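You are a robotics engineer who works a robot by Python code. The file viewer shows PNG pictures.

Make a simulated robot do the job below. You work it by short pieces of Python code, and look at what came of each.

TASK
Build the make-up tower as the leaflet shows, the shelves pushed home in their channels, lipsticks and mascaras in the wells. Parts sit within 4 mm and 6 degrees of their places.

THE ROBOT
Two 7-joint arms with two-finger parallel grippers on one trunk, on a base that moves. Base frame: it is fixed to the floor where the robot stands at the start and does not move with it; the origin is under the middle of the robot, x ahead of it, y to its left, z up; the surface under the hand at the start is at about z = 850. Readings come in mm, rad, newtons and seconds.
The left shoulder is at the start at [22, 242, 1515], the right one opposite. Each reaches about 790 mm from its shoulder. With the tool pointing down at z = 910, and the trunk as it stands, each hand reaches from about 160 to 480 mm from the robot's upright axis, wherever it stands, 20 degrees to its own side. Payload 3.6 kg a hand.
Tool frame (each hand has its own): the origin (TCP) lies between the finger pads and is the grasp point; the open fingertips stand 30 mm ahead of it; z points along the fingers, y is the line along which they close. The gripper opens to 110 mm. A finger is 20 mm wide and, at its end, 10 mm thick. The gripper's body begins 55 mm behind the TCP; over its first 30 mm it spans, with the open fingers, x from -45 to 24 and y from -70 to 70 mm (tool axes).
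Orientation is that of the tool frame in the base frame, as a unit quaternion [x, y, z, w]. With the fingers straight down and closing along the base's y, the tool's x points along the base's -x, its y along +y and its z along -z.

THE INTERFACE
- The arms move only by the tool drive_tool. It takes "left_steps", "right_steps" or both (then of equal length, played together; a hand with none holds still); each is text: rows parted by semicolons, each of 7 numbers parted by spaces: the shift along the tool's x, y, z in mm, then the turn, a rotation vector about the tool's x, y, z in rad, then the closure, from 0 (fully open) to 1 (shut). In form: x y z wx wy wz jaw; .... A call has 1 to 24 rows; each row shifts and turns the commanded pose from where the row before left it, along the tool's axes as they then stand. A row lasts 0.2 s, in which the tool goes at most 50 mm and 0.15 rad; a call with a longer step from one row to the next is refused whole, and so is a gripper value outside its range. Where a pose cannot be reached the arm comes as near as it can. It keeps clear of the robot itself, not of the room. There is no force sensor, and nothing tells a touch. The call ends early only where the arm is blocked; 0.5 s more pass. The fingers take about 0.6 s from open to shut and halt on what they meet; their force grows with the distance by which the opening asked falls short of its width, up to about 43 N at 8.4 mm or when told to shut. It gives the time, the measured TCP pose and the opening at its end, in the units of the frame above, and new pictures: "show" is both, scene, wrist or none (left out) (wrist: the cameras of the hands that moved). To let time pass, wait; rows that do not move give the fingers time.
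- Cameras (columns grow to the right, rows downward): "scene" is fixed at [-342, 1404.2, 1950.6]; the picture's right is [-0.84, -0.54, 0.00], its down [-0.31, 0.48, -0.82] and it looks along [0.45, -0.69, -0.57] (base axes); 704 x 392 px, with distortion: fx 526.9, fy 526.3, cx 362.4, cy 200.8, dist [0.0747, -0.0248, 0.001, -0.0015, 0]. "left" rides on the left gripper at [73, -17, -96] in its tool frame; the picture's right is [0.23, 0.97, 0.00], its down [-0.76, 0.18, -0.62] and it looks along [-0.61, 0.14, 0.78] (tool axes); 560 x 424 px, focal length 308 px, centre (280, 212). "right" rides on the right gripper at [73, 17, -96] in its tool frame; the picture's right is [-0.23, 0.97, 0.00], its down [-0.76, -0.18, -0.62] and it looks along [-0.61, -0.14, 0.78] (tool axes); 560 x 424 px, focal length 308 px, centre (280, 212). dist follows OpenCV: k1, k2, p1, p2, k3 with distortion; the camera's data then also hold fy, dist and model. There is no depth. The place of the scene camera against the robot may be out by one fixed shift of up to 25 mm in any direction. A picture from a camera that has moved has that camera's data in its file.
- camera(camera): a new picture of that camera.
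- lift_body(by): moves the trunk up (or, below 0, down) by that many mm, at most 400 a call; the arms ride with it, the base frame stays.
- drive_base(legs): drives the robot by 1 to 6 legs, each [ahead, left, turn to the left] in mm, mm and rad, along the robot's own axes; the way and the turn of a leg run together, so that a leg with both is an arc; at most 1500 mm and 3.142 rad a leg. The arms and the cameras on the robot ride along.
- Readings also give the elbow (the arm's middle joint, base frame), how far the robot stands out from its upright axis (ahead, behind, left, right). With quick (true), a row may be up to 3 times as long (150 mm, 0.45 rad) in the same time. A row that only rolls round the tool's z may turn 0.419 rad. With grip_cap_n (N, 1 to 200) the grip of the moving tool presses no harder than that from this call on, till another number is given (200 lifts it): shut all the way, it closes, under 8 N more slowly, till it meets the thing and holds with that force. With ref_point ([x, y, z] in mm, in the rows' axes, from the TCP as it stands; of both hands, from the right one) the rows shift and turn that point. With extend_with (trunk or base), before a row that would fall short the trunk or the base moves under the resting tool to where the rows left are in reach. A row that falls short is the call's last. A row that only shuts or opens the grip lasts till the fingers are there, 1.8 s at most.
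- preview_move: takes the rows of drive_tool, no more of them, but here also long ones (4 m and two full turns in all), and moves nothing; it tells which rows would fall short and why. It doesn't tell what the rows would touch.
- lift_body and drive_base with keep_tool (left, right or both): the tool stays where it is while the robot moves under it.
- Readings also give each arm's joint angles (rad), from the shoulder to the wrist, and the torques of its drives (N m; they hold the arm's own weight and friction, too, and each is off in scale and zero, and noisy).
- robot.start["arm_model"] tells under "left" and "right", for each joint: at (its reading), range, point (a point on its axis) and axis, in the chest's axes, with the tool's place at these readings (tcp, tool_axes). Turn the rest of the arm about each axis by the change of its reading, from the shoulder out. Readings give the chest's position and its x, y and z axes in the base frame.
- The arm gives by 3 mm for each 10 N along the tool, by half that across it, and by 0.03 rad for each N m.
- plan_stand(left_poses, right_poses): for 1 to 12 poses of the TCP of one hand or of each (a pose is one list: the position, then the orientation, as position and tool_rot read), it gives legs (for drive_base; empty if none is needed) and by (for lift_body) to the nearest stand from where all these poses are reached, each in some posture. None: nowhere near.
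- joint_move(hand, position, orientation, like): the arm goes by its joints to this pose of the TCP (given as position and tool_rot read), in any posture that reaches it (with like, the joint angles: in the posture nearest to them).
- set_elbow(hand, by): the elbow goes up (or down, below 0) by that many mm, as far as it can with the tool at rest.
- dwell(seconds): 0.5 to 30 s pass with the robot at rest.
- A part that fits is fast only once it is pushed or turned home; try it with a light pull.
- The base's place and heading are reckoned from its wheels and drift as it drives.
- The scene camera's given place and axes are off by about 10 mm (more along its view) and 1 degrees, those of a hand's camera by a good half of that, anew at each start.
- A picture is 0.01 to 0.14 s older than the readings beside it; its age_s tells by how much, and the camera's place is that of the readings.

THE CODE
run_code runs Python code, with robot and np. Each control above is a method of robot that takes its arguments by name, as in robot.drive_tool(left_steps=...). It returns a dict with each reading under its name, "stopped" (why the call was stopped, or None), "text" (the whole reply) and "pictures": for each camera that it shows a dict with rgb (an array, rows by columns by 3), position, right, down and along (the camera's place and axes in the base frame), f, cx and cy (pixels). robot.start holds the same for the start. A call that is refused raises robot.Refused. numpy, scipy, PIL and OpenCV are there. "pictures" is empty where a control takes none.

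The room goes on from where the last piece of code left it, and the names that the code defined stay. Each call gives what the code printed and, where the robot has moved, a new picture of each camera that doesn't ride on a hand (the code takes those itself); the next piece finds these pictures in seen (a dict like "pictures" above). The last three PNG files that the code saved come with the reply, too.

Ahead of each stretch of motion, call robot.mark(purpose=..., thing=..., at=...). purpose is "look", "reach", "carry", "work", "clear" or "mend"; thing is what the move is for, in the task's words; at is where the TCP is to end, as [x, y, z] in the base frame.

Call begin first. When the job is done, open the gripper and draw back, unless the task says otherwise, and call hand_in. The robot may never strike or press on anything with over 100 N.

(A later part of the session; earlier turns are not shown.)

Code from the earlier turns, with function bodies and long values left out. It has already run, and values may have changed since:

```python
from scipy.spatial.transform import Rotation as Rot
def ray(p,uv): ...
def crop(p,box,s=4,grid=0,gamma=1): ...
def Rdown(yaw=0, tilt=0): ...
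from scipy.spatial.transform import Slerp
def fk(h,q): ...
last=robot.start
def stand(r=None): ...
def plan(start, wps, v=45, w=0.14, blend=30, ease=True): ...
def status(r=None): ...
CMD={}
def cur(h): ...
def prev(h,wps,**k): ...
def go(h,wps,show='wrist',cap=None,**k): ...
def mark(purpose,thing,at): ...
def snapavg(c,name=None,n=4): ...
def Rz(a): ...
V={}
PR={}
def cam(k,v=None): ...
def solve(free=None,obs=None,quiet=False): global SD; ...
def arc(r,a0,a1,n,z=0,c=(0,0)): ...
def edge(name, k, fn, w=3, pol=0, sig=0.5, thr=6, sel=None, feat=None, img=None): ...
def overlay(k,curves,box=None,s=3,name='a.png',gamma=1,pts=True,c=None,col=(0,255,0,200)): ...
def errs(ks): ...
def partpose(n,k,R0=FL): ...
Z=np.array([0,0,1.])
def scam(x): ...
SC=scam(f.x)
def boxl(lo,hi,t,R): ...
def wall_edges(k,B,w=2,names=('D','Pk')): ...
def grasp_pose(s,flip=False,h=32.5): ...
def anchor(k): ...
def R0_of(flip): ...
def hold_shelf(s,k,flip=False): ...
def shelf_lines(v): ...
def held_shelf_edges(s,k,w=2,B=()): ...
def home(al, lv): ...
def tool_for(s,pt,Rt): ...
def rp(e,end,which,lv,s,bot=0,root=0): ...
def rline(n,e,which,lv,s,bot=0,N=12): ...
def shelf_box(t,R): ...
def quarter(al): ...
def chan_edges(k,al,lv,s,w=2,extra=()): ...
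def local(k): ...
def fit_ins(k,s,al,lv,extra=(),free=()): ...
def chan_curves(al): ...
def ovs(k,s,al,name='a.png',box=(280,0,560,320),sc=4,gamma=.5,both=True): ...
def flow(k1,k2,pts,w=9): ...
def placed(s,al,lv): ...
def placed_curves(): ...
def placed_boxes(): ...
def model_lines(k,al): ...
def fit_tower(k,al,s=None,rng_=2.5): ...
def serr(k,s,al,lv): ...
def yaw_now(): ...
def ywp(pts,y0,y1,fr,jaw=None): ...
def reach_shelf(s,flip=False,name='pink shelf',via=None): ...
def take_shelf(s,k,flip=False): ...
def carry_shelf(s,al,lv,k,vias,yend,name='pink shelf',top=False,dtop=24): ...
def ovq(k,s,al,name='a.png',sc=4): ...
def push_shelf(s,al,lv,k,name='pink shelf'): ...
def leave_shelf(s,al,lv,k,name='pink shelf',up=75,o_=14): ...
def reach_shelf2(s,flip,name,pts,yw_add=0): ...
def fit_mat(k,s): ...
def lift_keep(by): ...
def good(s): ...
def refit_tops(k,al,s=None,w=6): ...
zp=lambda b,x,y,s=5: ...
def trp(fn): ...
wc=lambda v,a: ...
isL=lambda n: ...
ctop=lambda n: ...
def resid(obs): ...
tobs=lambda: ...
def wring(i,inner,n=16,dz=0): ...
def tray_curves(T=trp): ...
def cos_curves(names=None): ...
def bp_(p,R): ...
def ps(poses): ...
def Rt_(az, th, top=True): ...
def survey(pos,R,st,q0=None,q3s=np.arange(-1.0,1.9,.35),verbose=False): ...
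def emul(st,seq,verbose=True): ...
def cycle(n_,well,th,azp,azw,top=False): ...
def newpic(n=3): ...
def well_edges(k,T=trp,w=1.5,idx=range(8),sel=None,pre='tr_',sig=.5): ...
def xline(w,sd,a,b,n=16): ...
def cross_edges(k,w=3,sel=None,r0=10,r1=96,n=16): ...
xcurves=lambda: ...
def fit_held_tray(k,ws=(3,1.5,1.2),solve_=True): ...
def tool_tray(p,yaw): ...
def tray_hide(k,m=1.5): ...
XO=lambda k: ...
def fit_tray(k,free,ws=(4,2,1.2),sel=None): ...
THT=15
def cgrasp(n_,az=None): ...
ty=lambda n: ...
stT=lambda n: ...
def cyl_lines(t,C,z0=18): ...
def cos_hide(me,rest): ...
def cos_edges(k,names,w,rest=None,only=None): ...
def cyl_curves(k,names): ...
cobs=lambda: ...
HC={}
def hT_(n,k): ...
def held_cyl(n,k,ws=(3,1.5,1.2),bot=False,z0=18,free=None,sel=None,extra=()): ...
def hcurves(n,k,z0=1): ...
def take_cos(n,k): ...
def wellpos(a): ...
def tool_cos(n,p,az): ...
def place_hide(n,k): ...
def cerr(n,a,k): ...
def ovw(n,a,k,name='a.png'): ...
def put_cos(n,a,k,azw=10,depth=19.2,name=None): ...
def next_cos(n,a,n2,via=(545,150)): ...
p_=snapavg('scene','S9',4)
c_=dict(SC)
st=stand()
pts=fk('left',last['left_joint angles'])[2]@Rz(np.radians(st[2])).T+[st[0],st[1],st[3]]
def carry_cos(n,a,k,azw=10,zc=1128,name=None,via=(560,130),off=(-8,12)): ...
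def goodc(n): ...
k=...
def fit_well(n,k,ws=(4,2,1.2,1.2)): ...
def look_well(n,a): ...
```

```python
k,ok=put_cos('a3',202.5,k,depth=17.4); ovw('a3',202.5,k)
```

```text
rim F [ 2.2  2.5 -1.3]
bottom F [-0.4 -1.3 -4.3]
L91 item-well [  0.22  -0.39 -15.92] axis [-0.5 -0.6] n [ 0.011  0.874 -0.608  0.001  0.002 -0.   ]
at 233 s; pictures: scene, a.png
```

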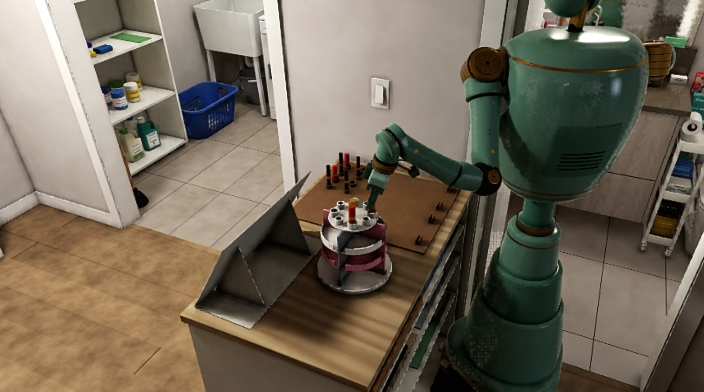

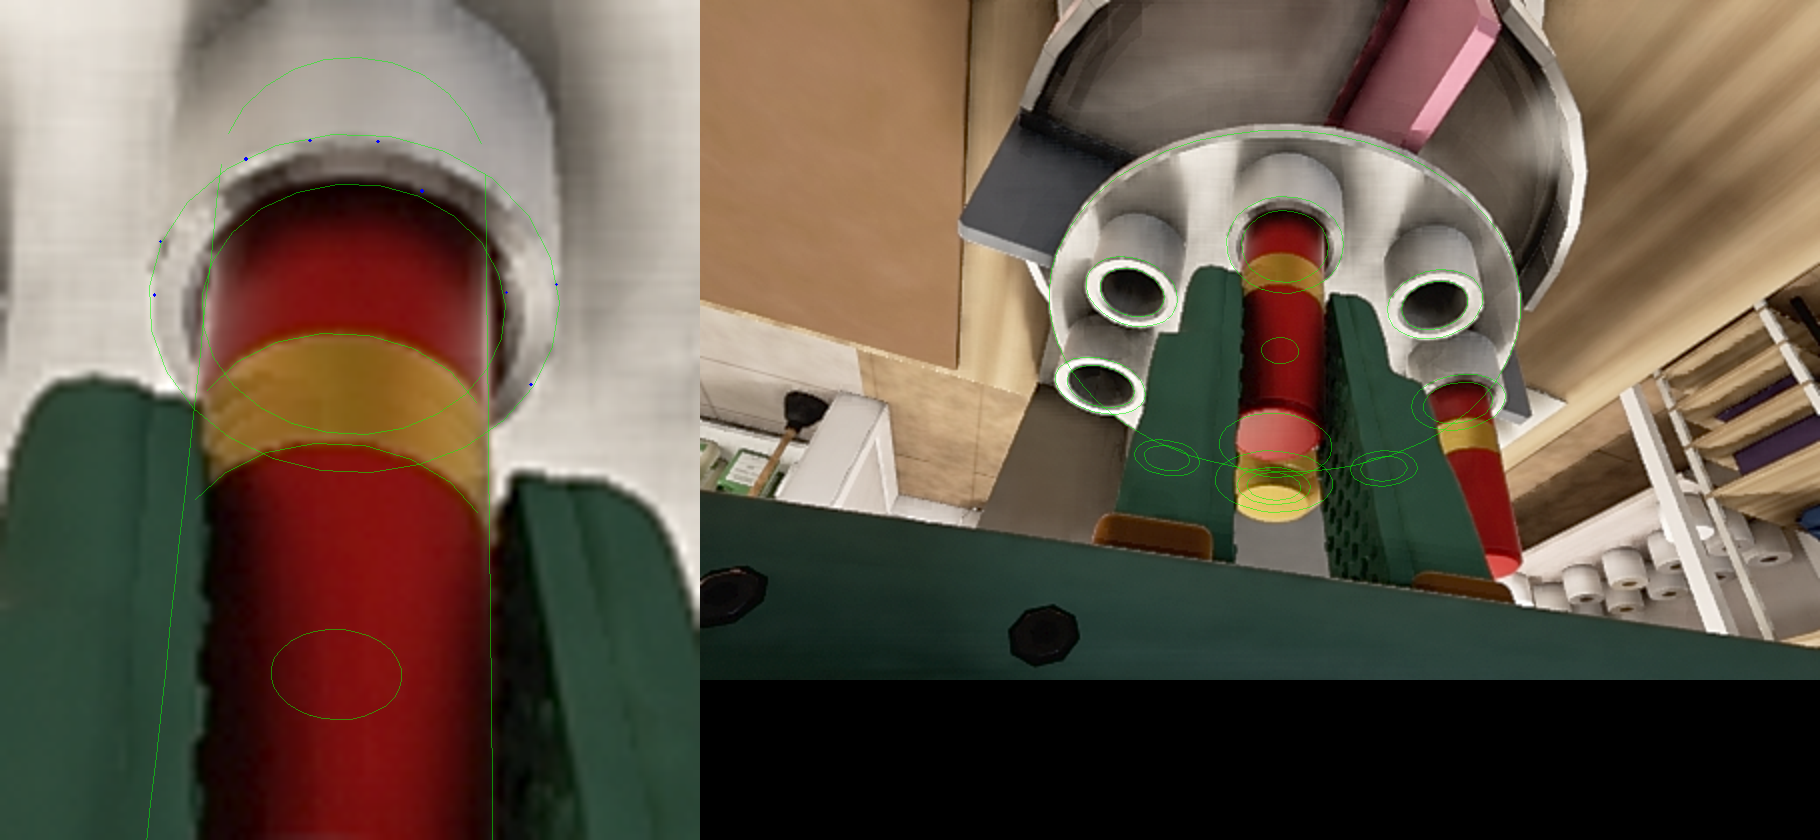

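```python
k=next_cos('a3',202.5,'b1',via=(530,150))
```

```text
19 rows: every row is in reach
left [710.7 -93.  965.2] z [ 0.257 -0.027 -0.966] y [0.105 0.994 0.   ] open 35.4 q [ 0.2   0.76  0.22  1.04  0.98 -1.48  0.89] elbow [ 411.   44. 1195.]
right [ -59.3 -378.  1075.1] z [ 0.  0. -1.] y [0.869 0.494 0.   ] open 110.0 q [ 1.3   0.76 -1.91  2.43  1.52 -1.68  2.26] elbow [-288. -542. 1330.]
stand [ -35.8 -101.3  -60.2 1410.3] stopped None t 237.8
n_L92 [-0.5041, -0.9267, -1.0882, 0.0015, -0.0027, -0.0028] +- [0.052, 0.049, 0.053, 0.001, 0.001, 0.0]
L92 [709. -89. 964.] [ 0.61  0.48 -0.88] [ 2.7 -2.4  2.4]
at 238 s; pictures: scene, a.png
```

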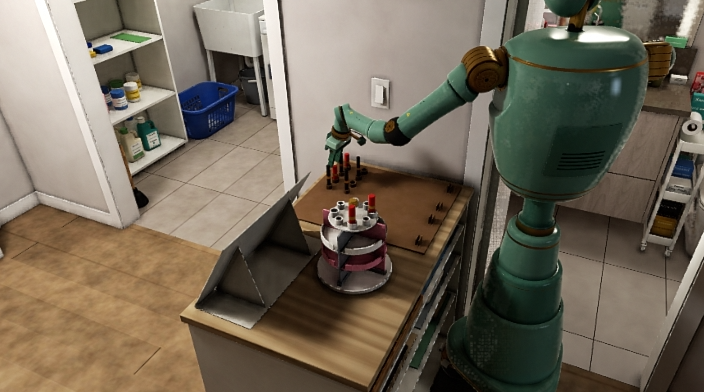

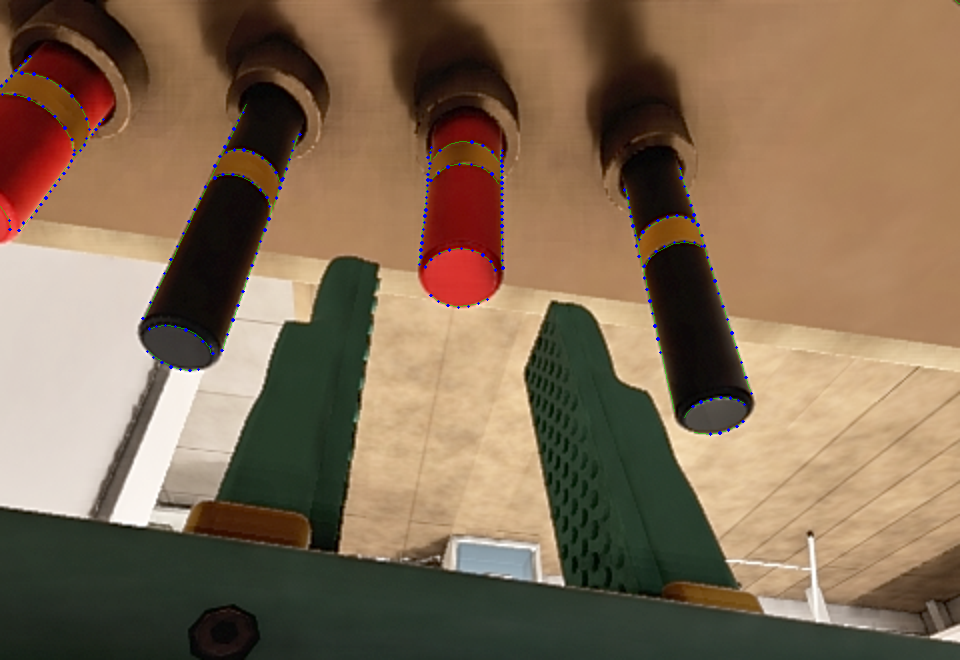

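```python
k=take_cos('b1',k)
if goodc('b1'): k=carry_cos('b1',22.5,k,via=(575,130),zc=1112,off=(-8,4)); ovw('b1',22.5,k)
```

```text
open 17.6 None
prior [ 1.3105e+01 -6.4000e-02  6.5660e+01  3.0000e-03 -3.0000e-03  1.0000e-03]
hb1 [13.186, 0.145, 65.154, 0.001, 0.002, 0.001] +- [0.242, 0.188, 0.374, 0.006, 0.006, 0.008]
n_L93 [-0.9508, 0.5042, -0.1708, 0.0015, 0.0004, -0.0024] +- 
L93 [709. -89. 922.] [-0.29 -0.1   0.33] [3.1 2.3 1.7]
19 rows: every row is in reach
left [ 481.8  359.7 1143.9] z [ 0.25   0.036 -0.968] y [-0.166  0.986 -0.006] open 17.5 q [-0.68  0.35  1.86  1.69  1.66 -2.38  0.66] elbow [ 207.  224. 1198.]
right [ -59.6 -377.7 1075.2] z [ 0.  0. -1.] y [0.869 0.494 0.   ] open 110.0 q [ 1.3   0.76 -1.91  2.43  1.52 -1.68  2.26] elbow [-291. -541. 1330.]
stand [ -35.8 -101.3  -60.2 1410.6] stopped None t 243.8
L94 item-well [0.88 1.77 4.77] axis [6.9 7.6] n [-0.001 -0.212 -0.277  0.001  0.    -0.001]
L94 [ 477.  361. 1145.] [ 1.34  2.29 -1.2 ] [-7.6  6.9 -3.2]
at 244 s; pictures: scene, b.png, a.png
```

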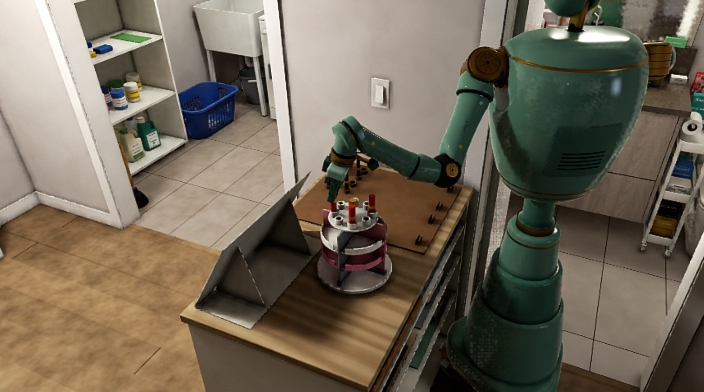

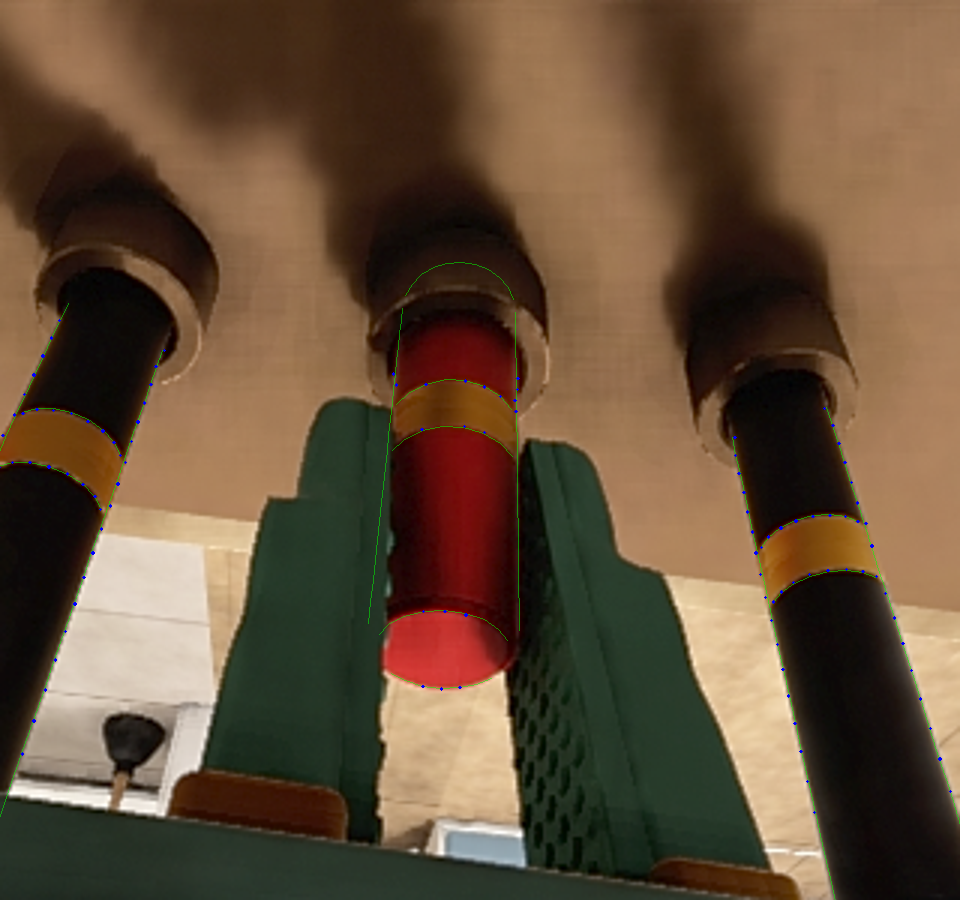

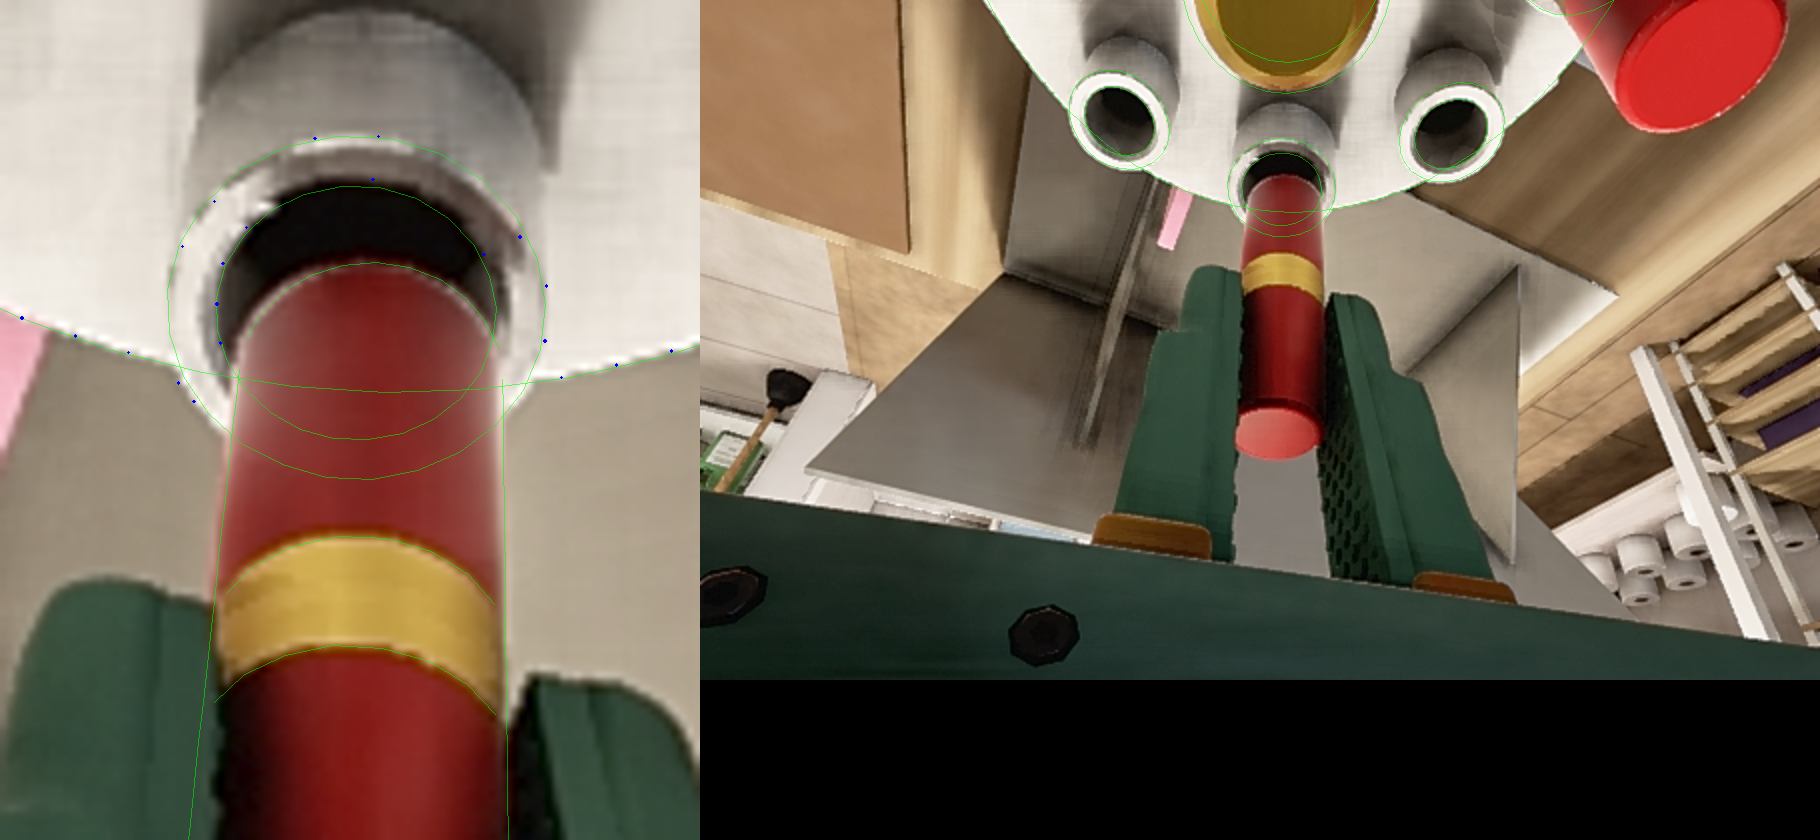

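```python
def seated(n,a,k):
    pn,Rn=partpose('h'+n,k,HC[n]); d=pn-wellpos(a); return d[2]<-15 and np.hypot(*d[:2])<1.8
k,ok=put_cos('b1',22.5,k,depth=17.4); ovw('b1',22.5,k,'c.png')
if ok and seated('b1',22.5,k): k=next_cos('b1',22.5,'b3',via=(565,150))
```

```text
rim F [-2.9 -2.7  1.8]
bottom F [-3.5 -4.5 -0.2]
L95 item-well [  0.33  -0.03 -16.25] axis [-5.3 -8.3] n [-0.844  0.522 -0.196  0.001  0.    -0.002]
20 rows: every row is in reach
left [ 710.3 -196.8  965. ] z [ 0.257 -0.049 -0.965] y [0.212 0.977 0.006] open 35.7 q [ 0.52  0.67 -0.02  0.83  0.88 -1.43  0.85] elbow [ 419.  -35. 1208.]
right [ -59.2 -378.2 1075. ] z [ 0.  0. -1.] y [0.869 0.496 0.   ] open 110.0 q [ 1.3   0.76 -1.91  2.43  1.52 -1.68  2.26] elbow [-289. -543. 1328.]
stand [ -35.8 -101.3  -60.2 1410.1] stopped None t 251.1
n_L96 [-1.5668, 0.0449, -1.154, -0.0003, -0.002, 0.0002] +- [0.116, 0.072, 0.106, 0.001, 0.001, 0.001]
L96 [ 708. -192.  964.] [ 1.99  0.21 -0.48] [ 4.5 -6.1  6.8]
at 251 s; pictures: scene, c.png, a.png
```

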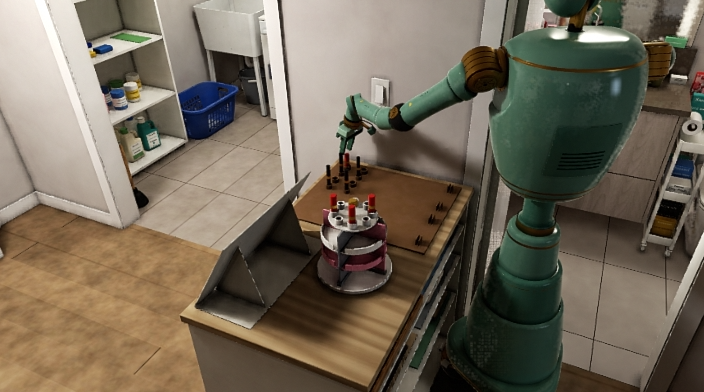

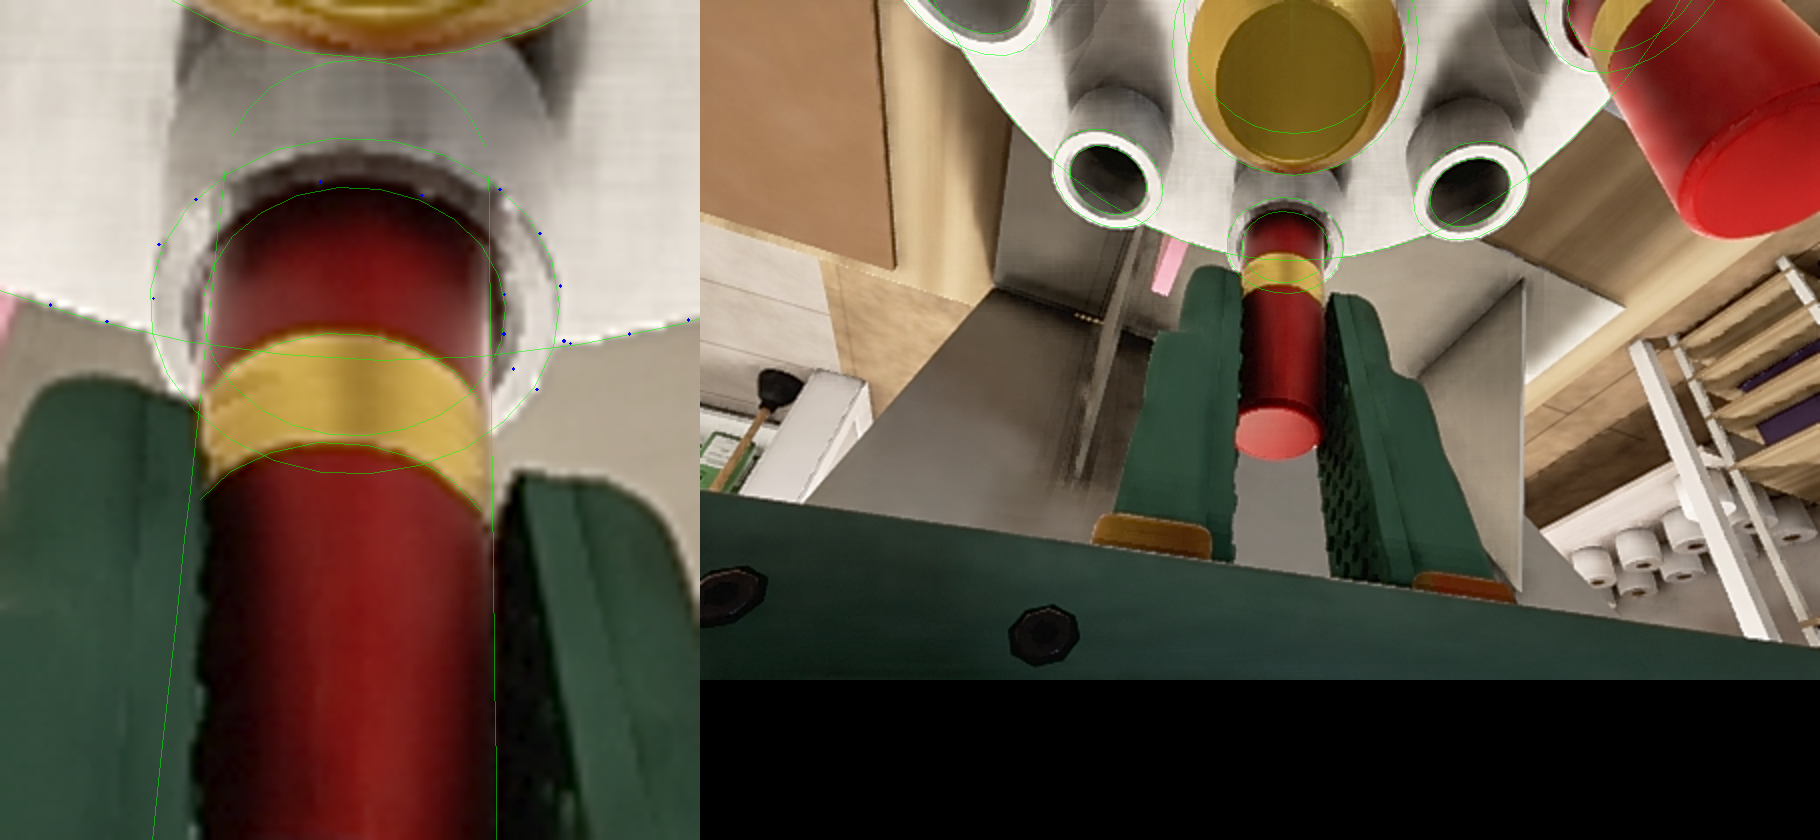

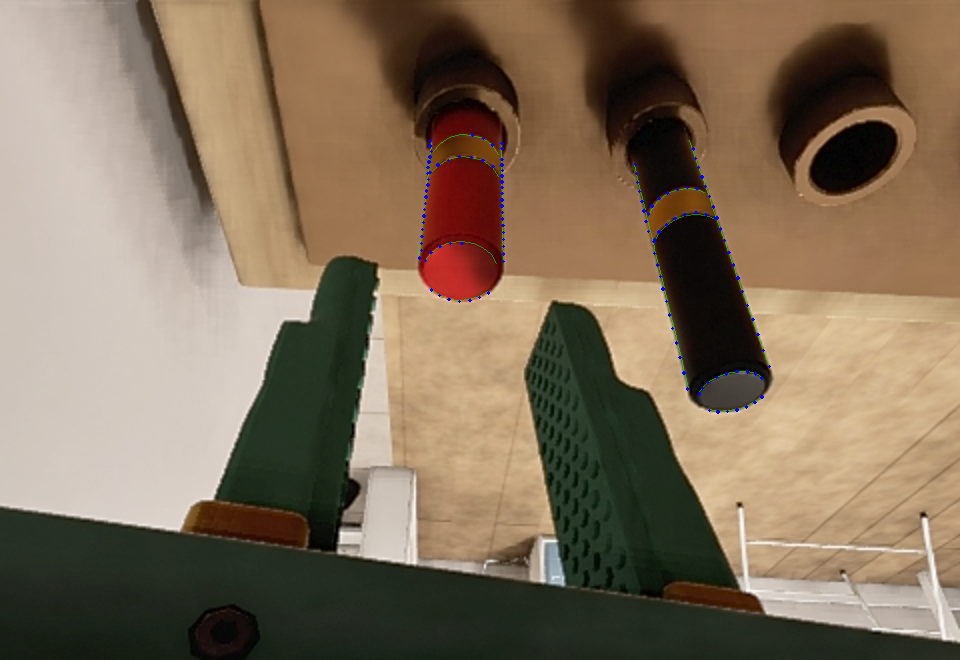

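```python
k=take_cos('b3',k)
if goodc('b3'): k=carry_cos('b3',292.5,k,via=(560,110),zc=1108); ovw('b3',292.5,k)
```

```text
open 17.3 None
prior [ 1.3827e+01 -1.2520e+00  6.3973e+01 -3.0000e-03 -7.0000e-03 -8.0000e-03]
hb3 [14.027, -0.321, 63.685, 0.001, -0.003, -0.009] +- [0.228, 0.183, 0.365, 0.006, 0.006, 0.008]
n_L97 [-0.5107, 0.596, -1.1526, -0.0009, 0.0003, 0.0002] +- 
L97 [ 708. -192.  922.] [ 1.38  1.04 -1.11] [ 0.9  6.5 -8.8]
20 rows: every row is in reach
left [ 447.3  286.5 1142.3] z [ 0.256  0.047 -0.966] y [-0.162  0.987  0.005] open 17.3 q [-0.72  0.16  1.73  2.04  1.76 -2.38  0.9 ] elbow [ 149.  214. 1190.]
right [ -59.7 -377.7 1075.2] z [ 0.  0. -1.] y [0.869 0.494 0.   ] open 110.0 q [ 1.3   0.76 -1.91  2.43  1.52 -1.68  2.26] elbow [-289. -543. 1328.]
stand [ -35.8 -101.3  -60.2 1410.3] stopped None t 257.0
L98 item-well [-4.66 -0.54  4.72] axis [-4.2 -3.2] n [-0.635  0.948 -0.281  0.001  0.    -0.   ]
L98 [ 449.  291. 1143.] [-4.93 -0.76 -1.29] [ 3.2 -4.2  2.9]
at 257 s; pictures: scene, b.png, a.png
```

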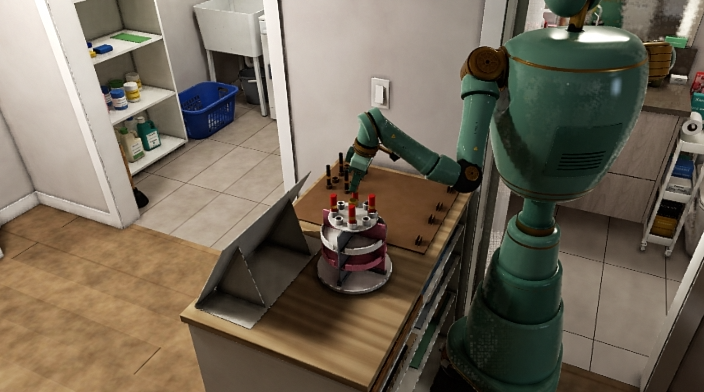

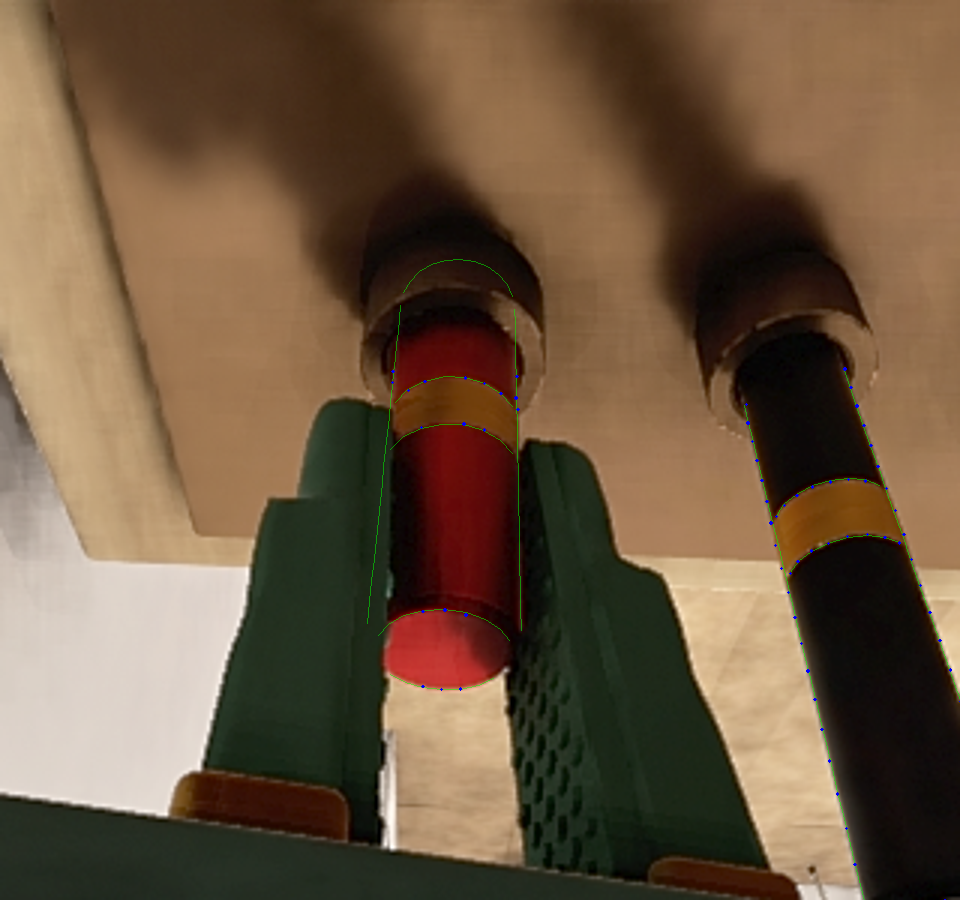

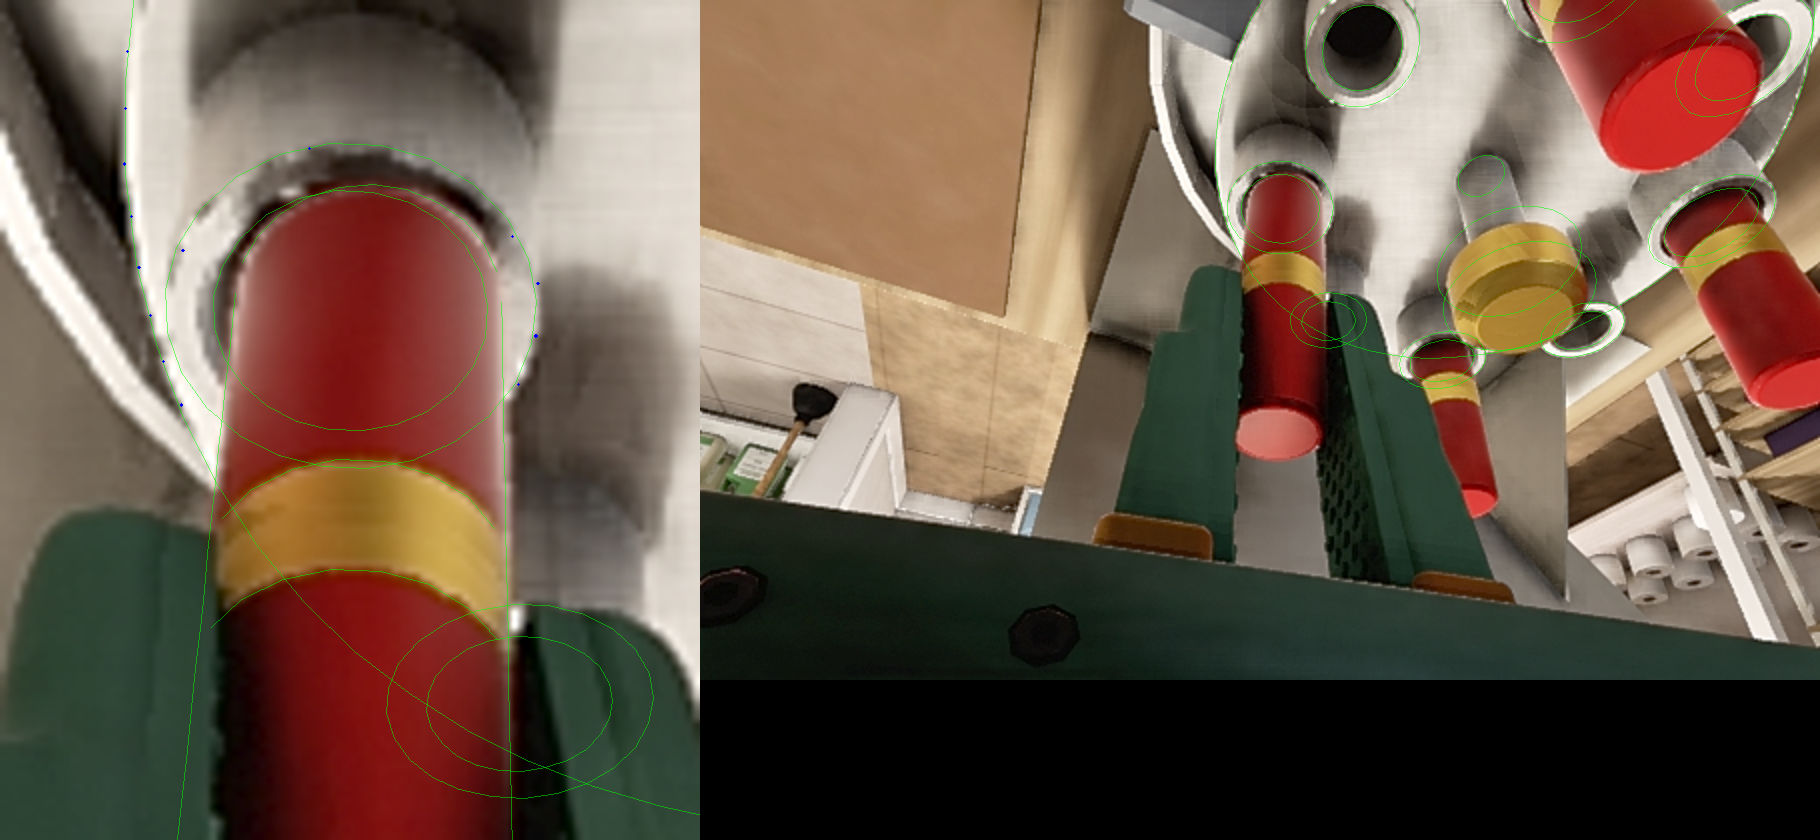

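```python
def refit_held(n,k):
    a0=V['h'+n].copy(); PR['h'+n][0][:]=a0; PR['h'+n][1][:]=[.4,.4,.25,.005,.005,.005]
    held_cyl(n,k,ws=(1.5,1.2),z0=3); print('held moved',(V['h'+n]-a0).round(3))
refit_held('b3',k); cerr('b3',292.5,k)
k,ok=put_cos('b3',292.5,k,depth=17.4); ovw('b3',292.5,k,'c.png')
```

```text
held moved [ 0.056  0.037 -0.068  0.003  0.001 -0.001]
L98 item-well [-4.74 -0.51  4.77] axis [-3.6  0.1] n [-0.635  0.948 -0.281  0.001  0.    -0.   ]
rim F [1.1 0.3 0.5]
bottom F [ 2.5 -0.1 -7.1]
L99 item-well [ -0.06  -0.24 -15.89] axis [-1.7  1.4] n [ 0.122 -0.313 -0.75  -0.    -0.     0.   ]
at 260 s; pictures: scene, c.png
```

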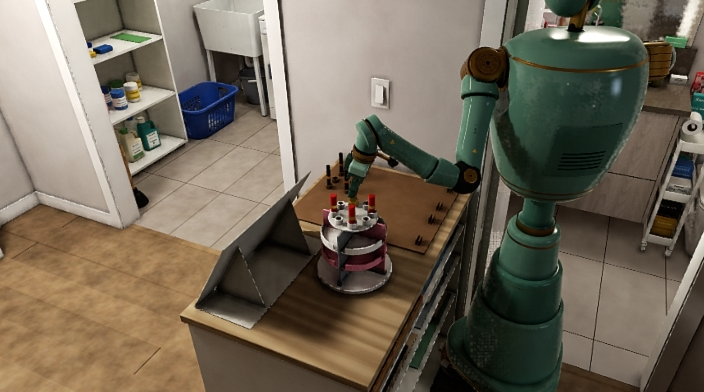

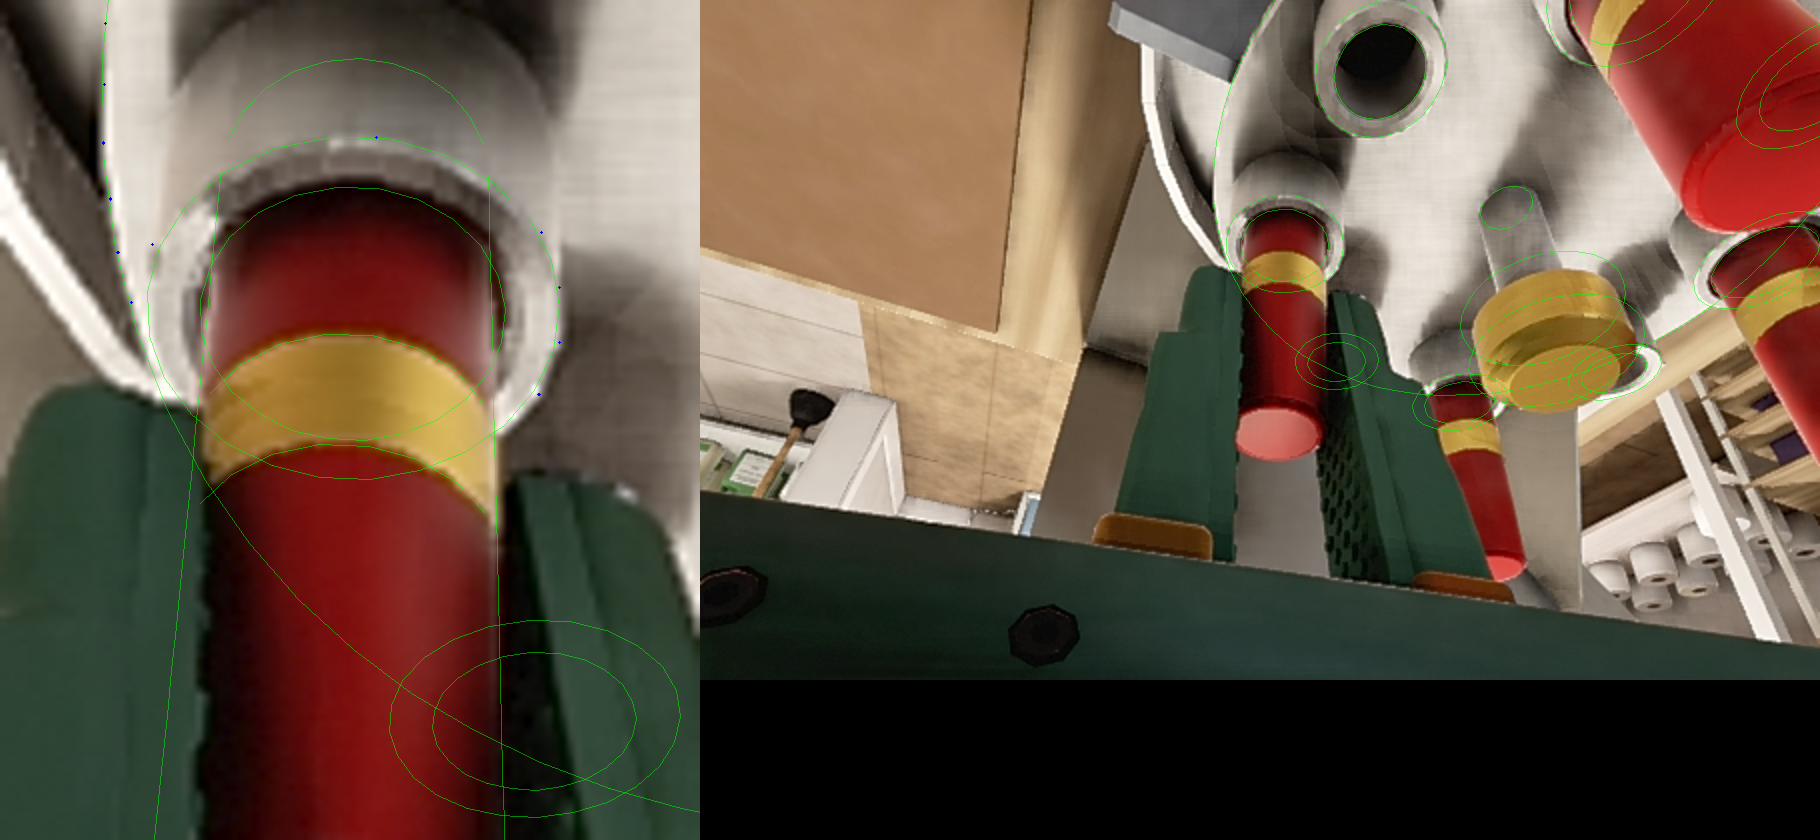

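```python
def cgrasp(n_,az=None):
    az=np.degrees(np.arctan2(V[n_][1]-4,V[n_][0]-185))*.6 if az is None else az
    R=Rdown(az,THT); top=V['cos'][0 if isL(n_) else 1]
    return np.r_[V[n_],top-(17 if isL(n_) else 12.5)]-15*R[:,2],R,az
anchor_keep=CMD['left']
k=next_cos('b3',292.5,'a0',via=(540,150))
```

```text
16 rows: every row is in reach
left [ 636.2  -42.3 1001.8] z [ 0.256 -0.025 -0.966] y [ 0.059  0.998 -0.01 ] open 30.5 q [-0.21  0.66  0.53  1.59  1.1  -1.78  1.14] elbow [ 346.  121. 1174.]
right [ -59.4 -378.  1075.1] z [ 0.  0. -1.] y [0.869 0.494 0.   ] open 110.0 q [ 1.3   0.76 -1.91  2.43  1.52 -1.68  2.26] elbow [-291. -541. 1326.]
stand [ -35.8 -101.3  -60.2 1410.4] stopped None t 263.7
n_L100 [-0.7224, -0.4049, -0.4641, 0.0029, -0.0021, 0.0003] +- [0.09, 0.084, 0.092, 0.001, 0.001, 0.001]
L100 [635. -36. 999.] [ 0.79 -2.59  1.58] [-6.9 -0.9  1.7]
at 264 s; pictures: scene, a.png
```

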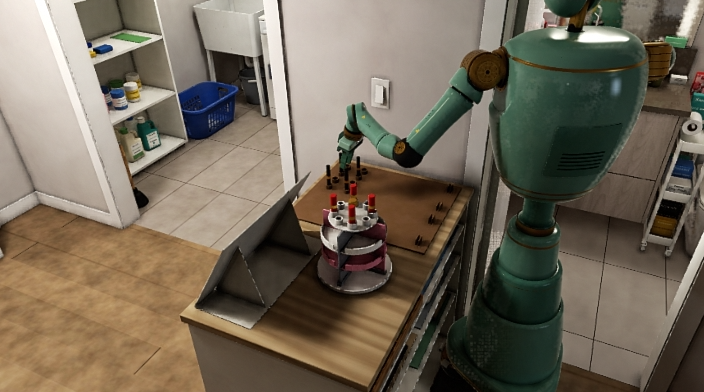

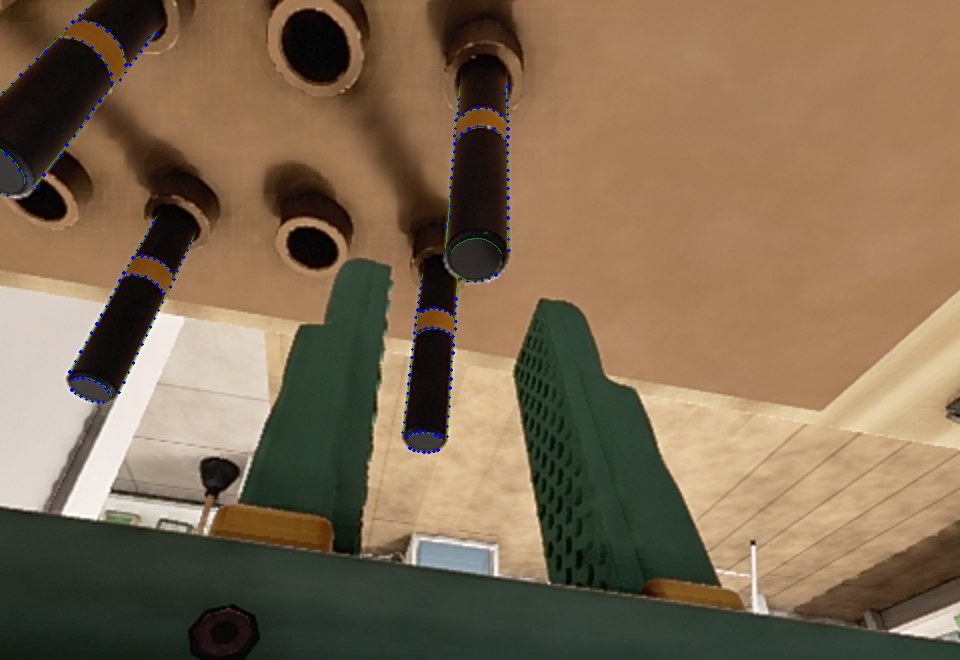

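```python
def carry_cos(n,a,k,azw=10,zc=1128,name=None,via=(560,130),off=(-8,12),lift=125):
    name=name or ('lipstick' if isL(n) else 'mascara'); Rp=CMD['left'][1]; anchor(k); g,Rg=CMD['left']
    Rg=Slerp([0,1],Rot.from_matrix([Rg,Rp]))(.5).as_matrix(); CMD['left']=(g,Rg); W=wellpos(a); tt,RR=tool_cos(n,W+6.5*Z,azw); h=tt[2]-W[2]-6.5
    Rm=Slerp([0,1],Rot.from_matrix([Rg,RR]))(.6).as_matrix()
    wp=[(g+26*Z,None,1,16),(g+[*off,lift],None,1),((*via,zc+h-6),Rm,1),(np.r_[tt[:2],zc+h],RR,1),(tt+10*Z,RR,1,22),(tt,RR,1,10)]
    rr_=prev('left',wp+[(tt-26*Z,RR,1)],blend=20)
    if 'every row' not in rr_['text']: return None
    mark('carry',name,tt-23*Z); go('left',wp,show=None,blend=20); status()
    k=look_well(n,a); cerr(n,a,k); refit_held(n,k); cerr(n,a,k); errs([k]); return k
k=take_cos('a0',k)
if goodc('a0'): k=carry_cos('a0',67.5,k,via=(555,150),zc=1141,off=(-10,25),lift=100); ovw('a0',67.5,k)
```

```text
open 13.5 None
prior [ 2.3028e+01 -2.8700e-01  9.8843e+01  4.0000e-03 -0.0000e+00 -0.0000e+00]
ha0 [23.029, -0.049, 98.017, 0.001, 0.003, 0.0] +- [0.296, 0.174, 0.42, 0.004, 0.006, 0.008]
n_L101 [-1.4456, 0.0313, -1.5605, 0.0011, 0.0003, -0.0003] +- 
L101 [635. -36. 957.] [ 0.58 -0.1   0.07] [3.5 0.3 0.7]
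20 rows: every row is in reach
left [ 451.3  388.1 1178.9] z [ 0.257  0.038 -0.966] y [-0.164  0.986 -0.005] open 13.5 q [-0.8   0.33  1.96  1.68  1.81 -2.44  0.66] elbow [ 188.  248. 1222.]
right [ -59.3 -377.9 1075.1] z [ 0.  0. -1.] y [0.869 0.494 0.   ] open 110.0 q [ 1.3   0.76 -1.91  2.43  1.52 -1.68  2.26] elbow [-288. -543. 1329.]
stand [ -35.8 -101.3  -60.2 1409.5] stopped None t 269.8
L102 item-well [-0.4   1.2   5.32] axis [0.8 4.8] n [ 0.013  0.506 -0.667  0.001  0.    -0.002]
held moved [ 0.103 -0.114 -0.123  0.001 -0.    -0.   ]
L102 item-well [-0.51  1.07  5.41] axis [0.6 6. ] n [ 0.013  0.506 -0.667  0.001  0.    -0.002]
L102 [ 448.  390. 1180.] [-0.32  1.7  -1.17] [-4.8  0.8 -4.7]
at 270 s; pictures: scene, b.png, a.png
```

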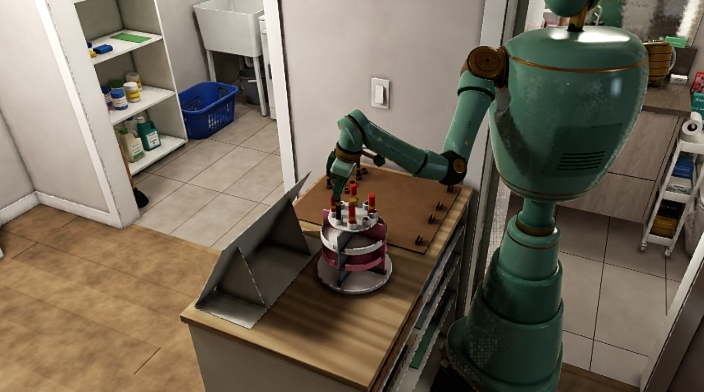

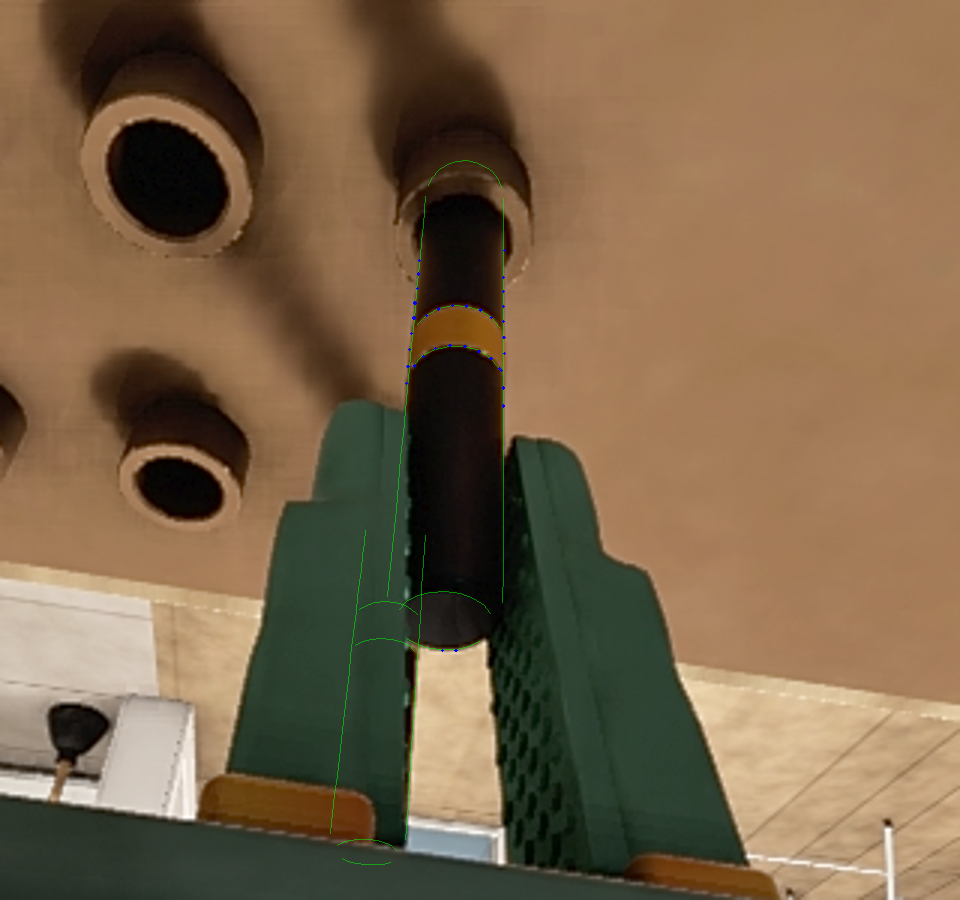

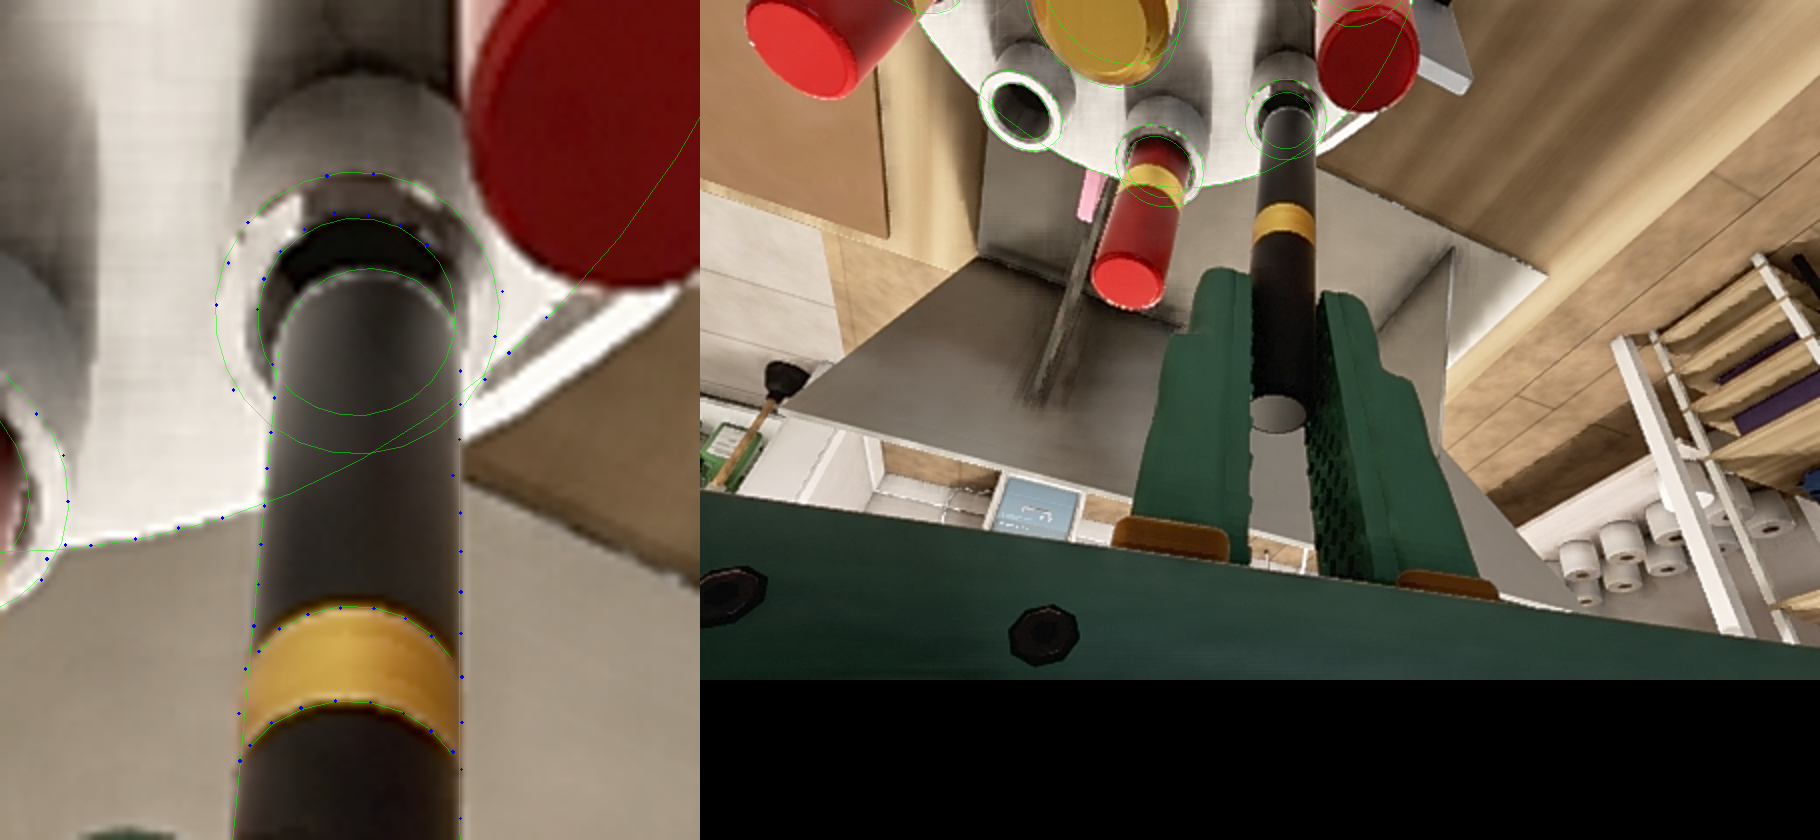

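```python
k,ok=put_cos('a0',67.5,k,depth=17.4); ovw('a0',67.5,k,'c.png')
if ok and seated('a0',67.5,k): k=next_cos('a0',67.5,'b0',via=(570,160))
```

```text
rim F [-0.2 -1.6 -0.1]
bottom F [-0.3 -3.   0.1]
L103 item-well [ -0.13   0.41 -16.74] axis [ 3.9 -2.6] n [-0.436  0.19  -0.028 -0.    -0.     0.   ]
18 rows: every row is in reach
left [712.4 -40.5 998.8] z [ 0.257 -0.005 -0.966] y [0.046 0.999 0.007] open 30.8 q [-0.    0.88  0.3   1.18  1.16 -1.54  1.  ] elbow [ 410.   97. 1217.]
right [ -59.3 -378.  1075.1] z [ 0.  0. -1.] y [0.869 0.494 0.   ] open 110.0 q [ 1.3   0.76 -1.91  2.43  1.52 -1.68  2.26] elbow [-290. -540. 1328.]
stand [ -35.8 -101.3  -60.2 1409.1] stopped None t 276.8
n_L104 [0.1156, -0.1102, -0.9895, 0.0006, -0.001, -0.0041] +- [0.115, 0.088, 0.113, 0.001, 0.001, 0.001]
L104 [710. -37. 999.] [ 2.47  1.12 -0.98] [6.1 0.9 1.8]
at 277 s; pictures: scene, c.png, a.png
```

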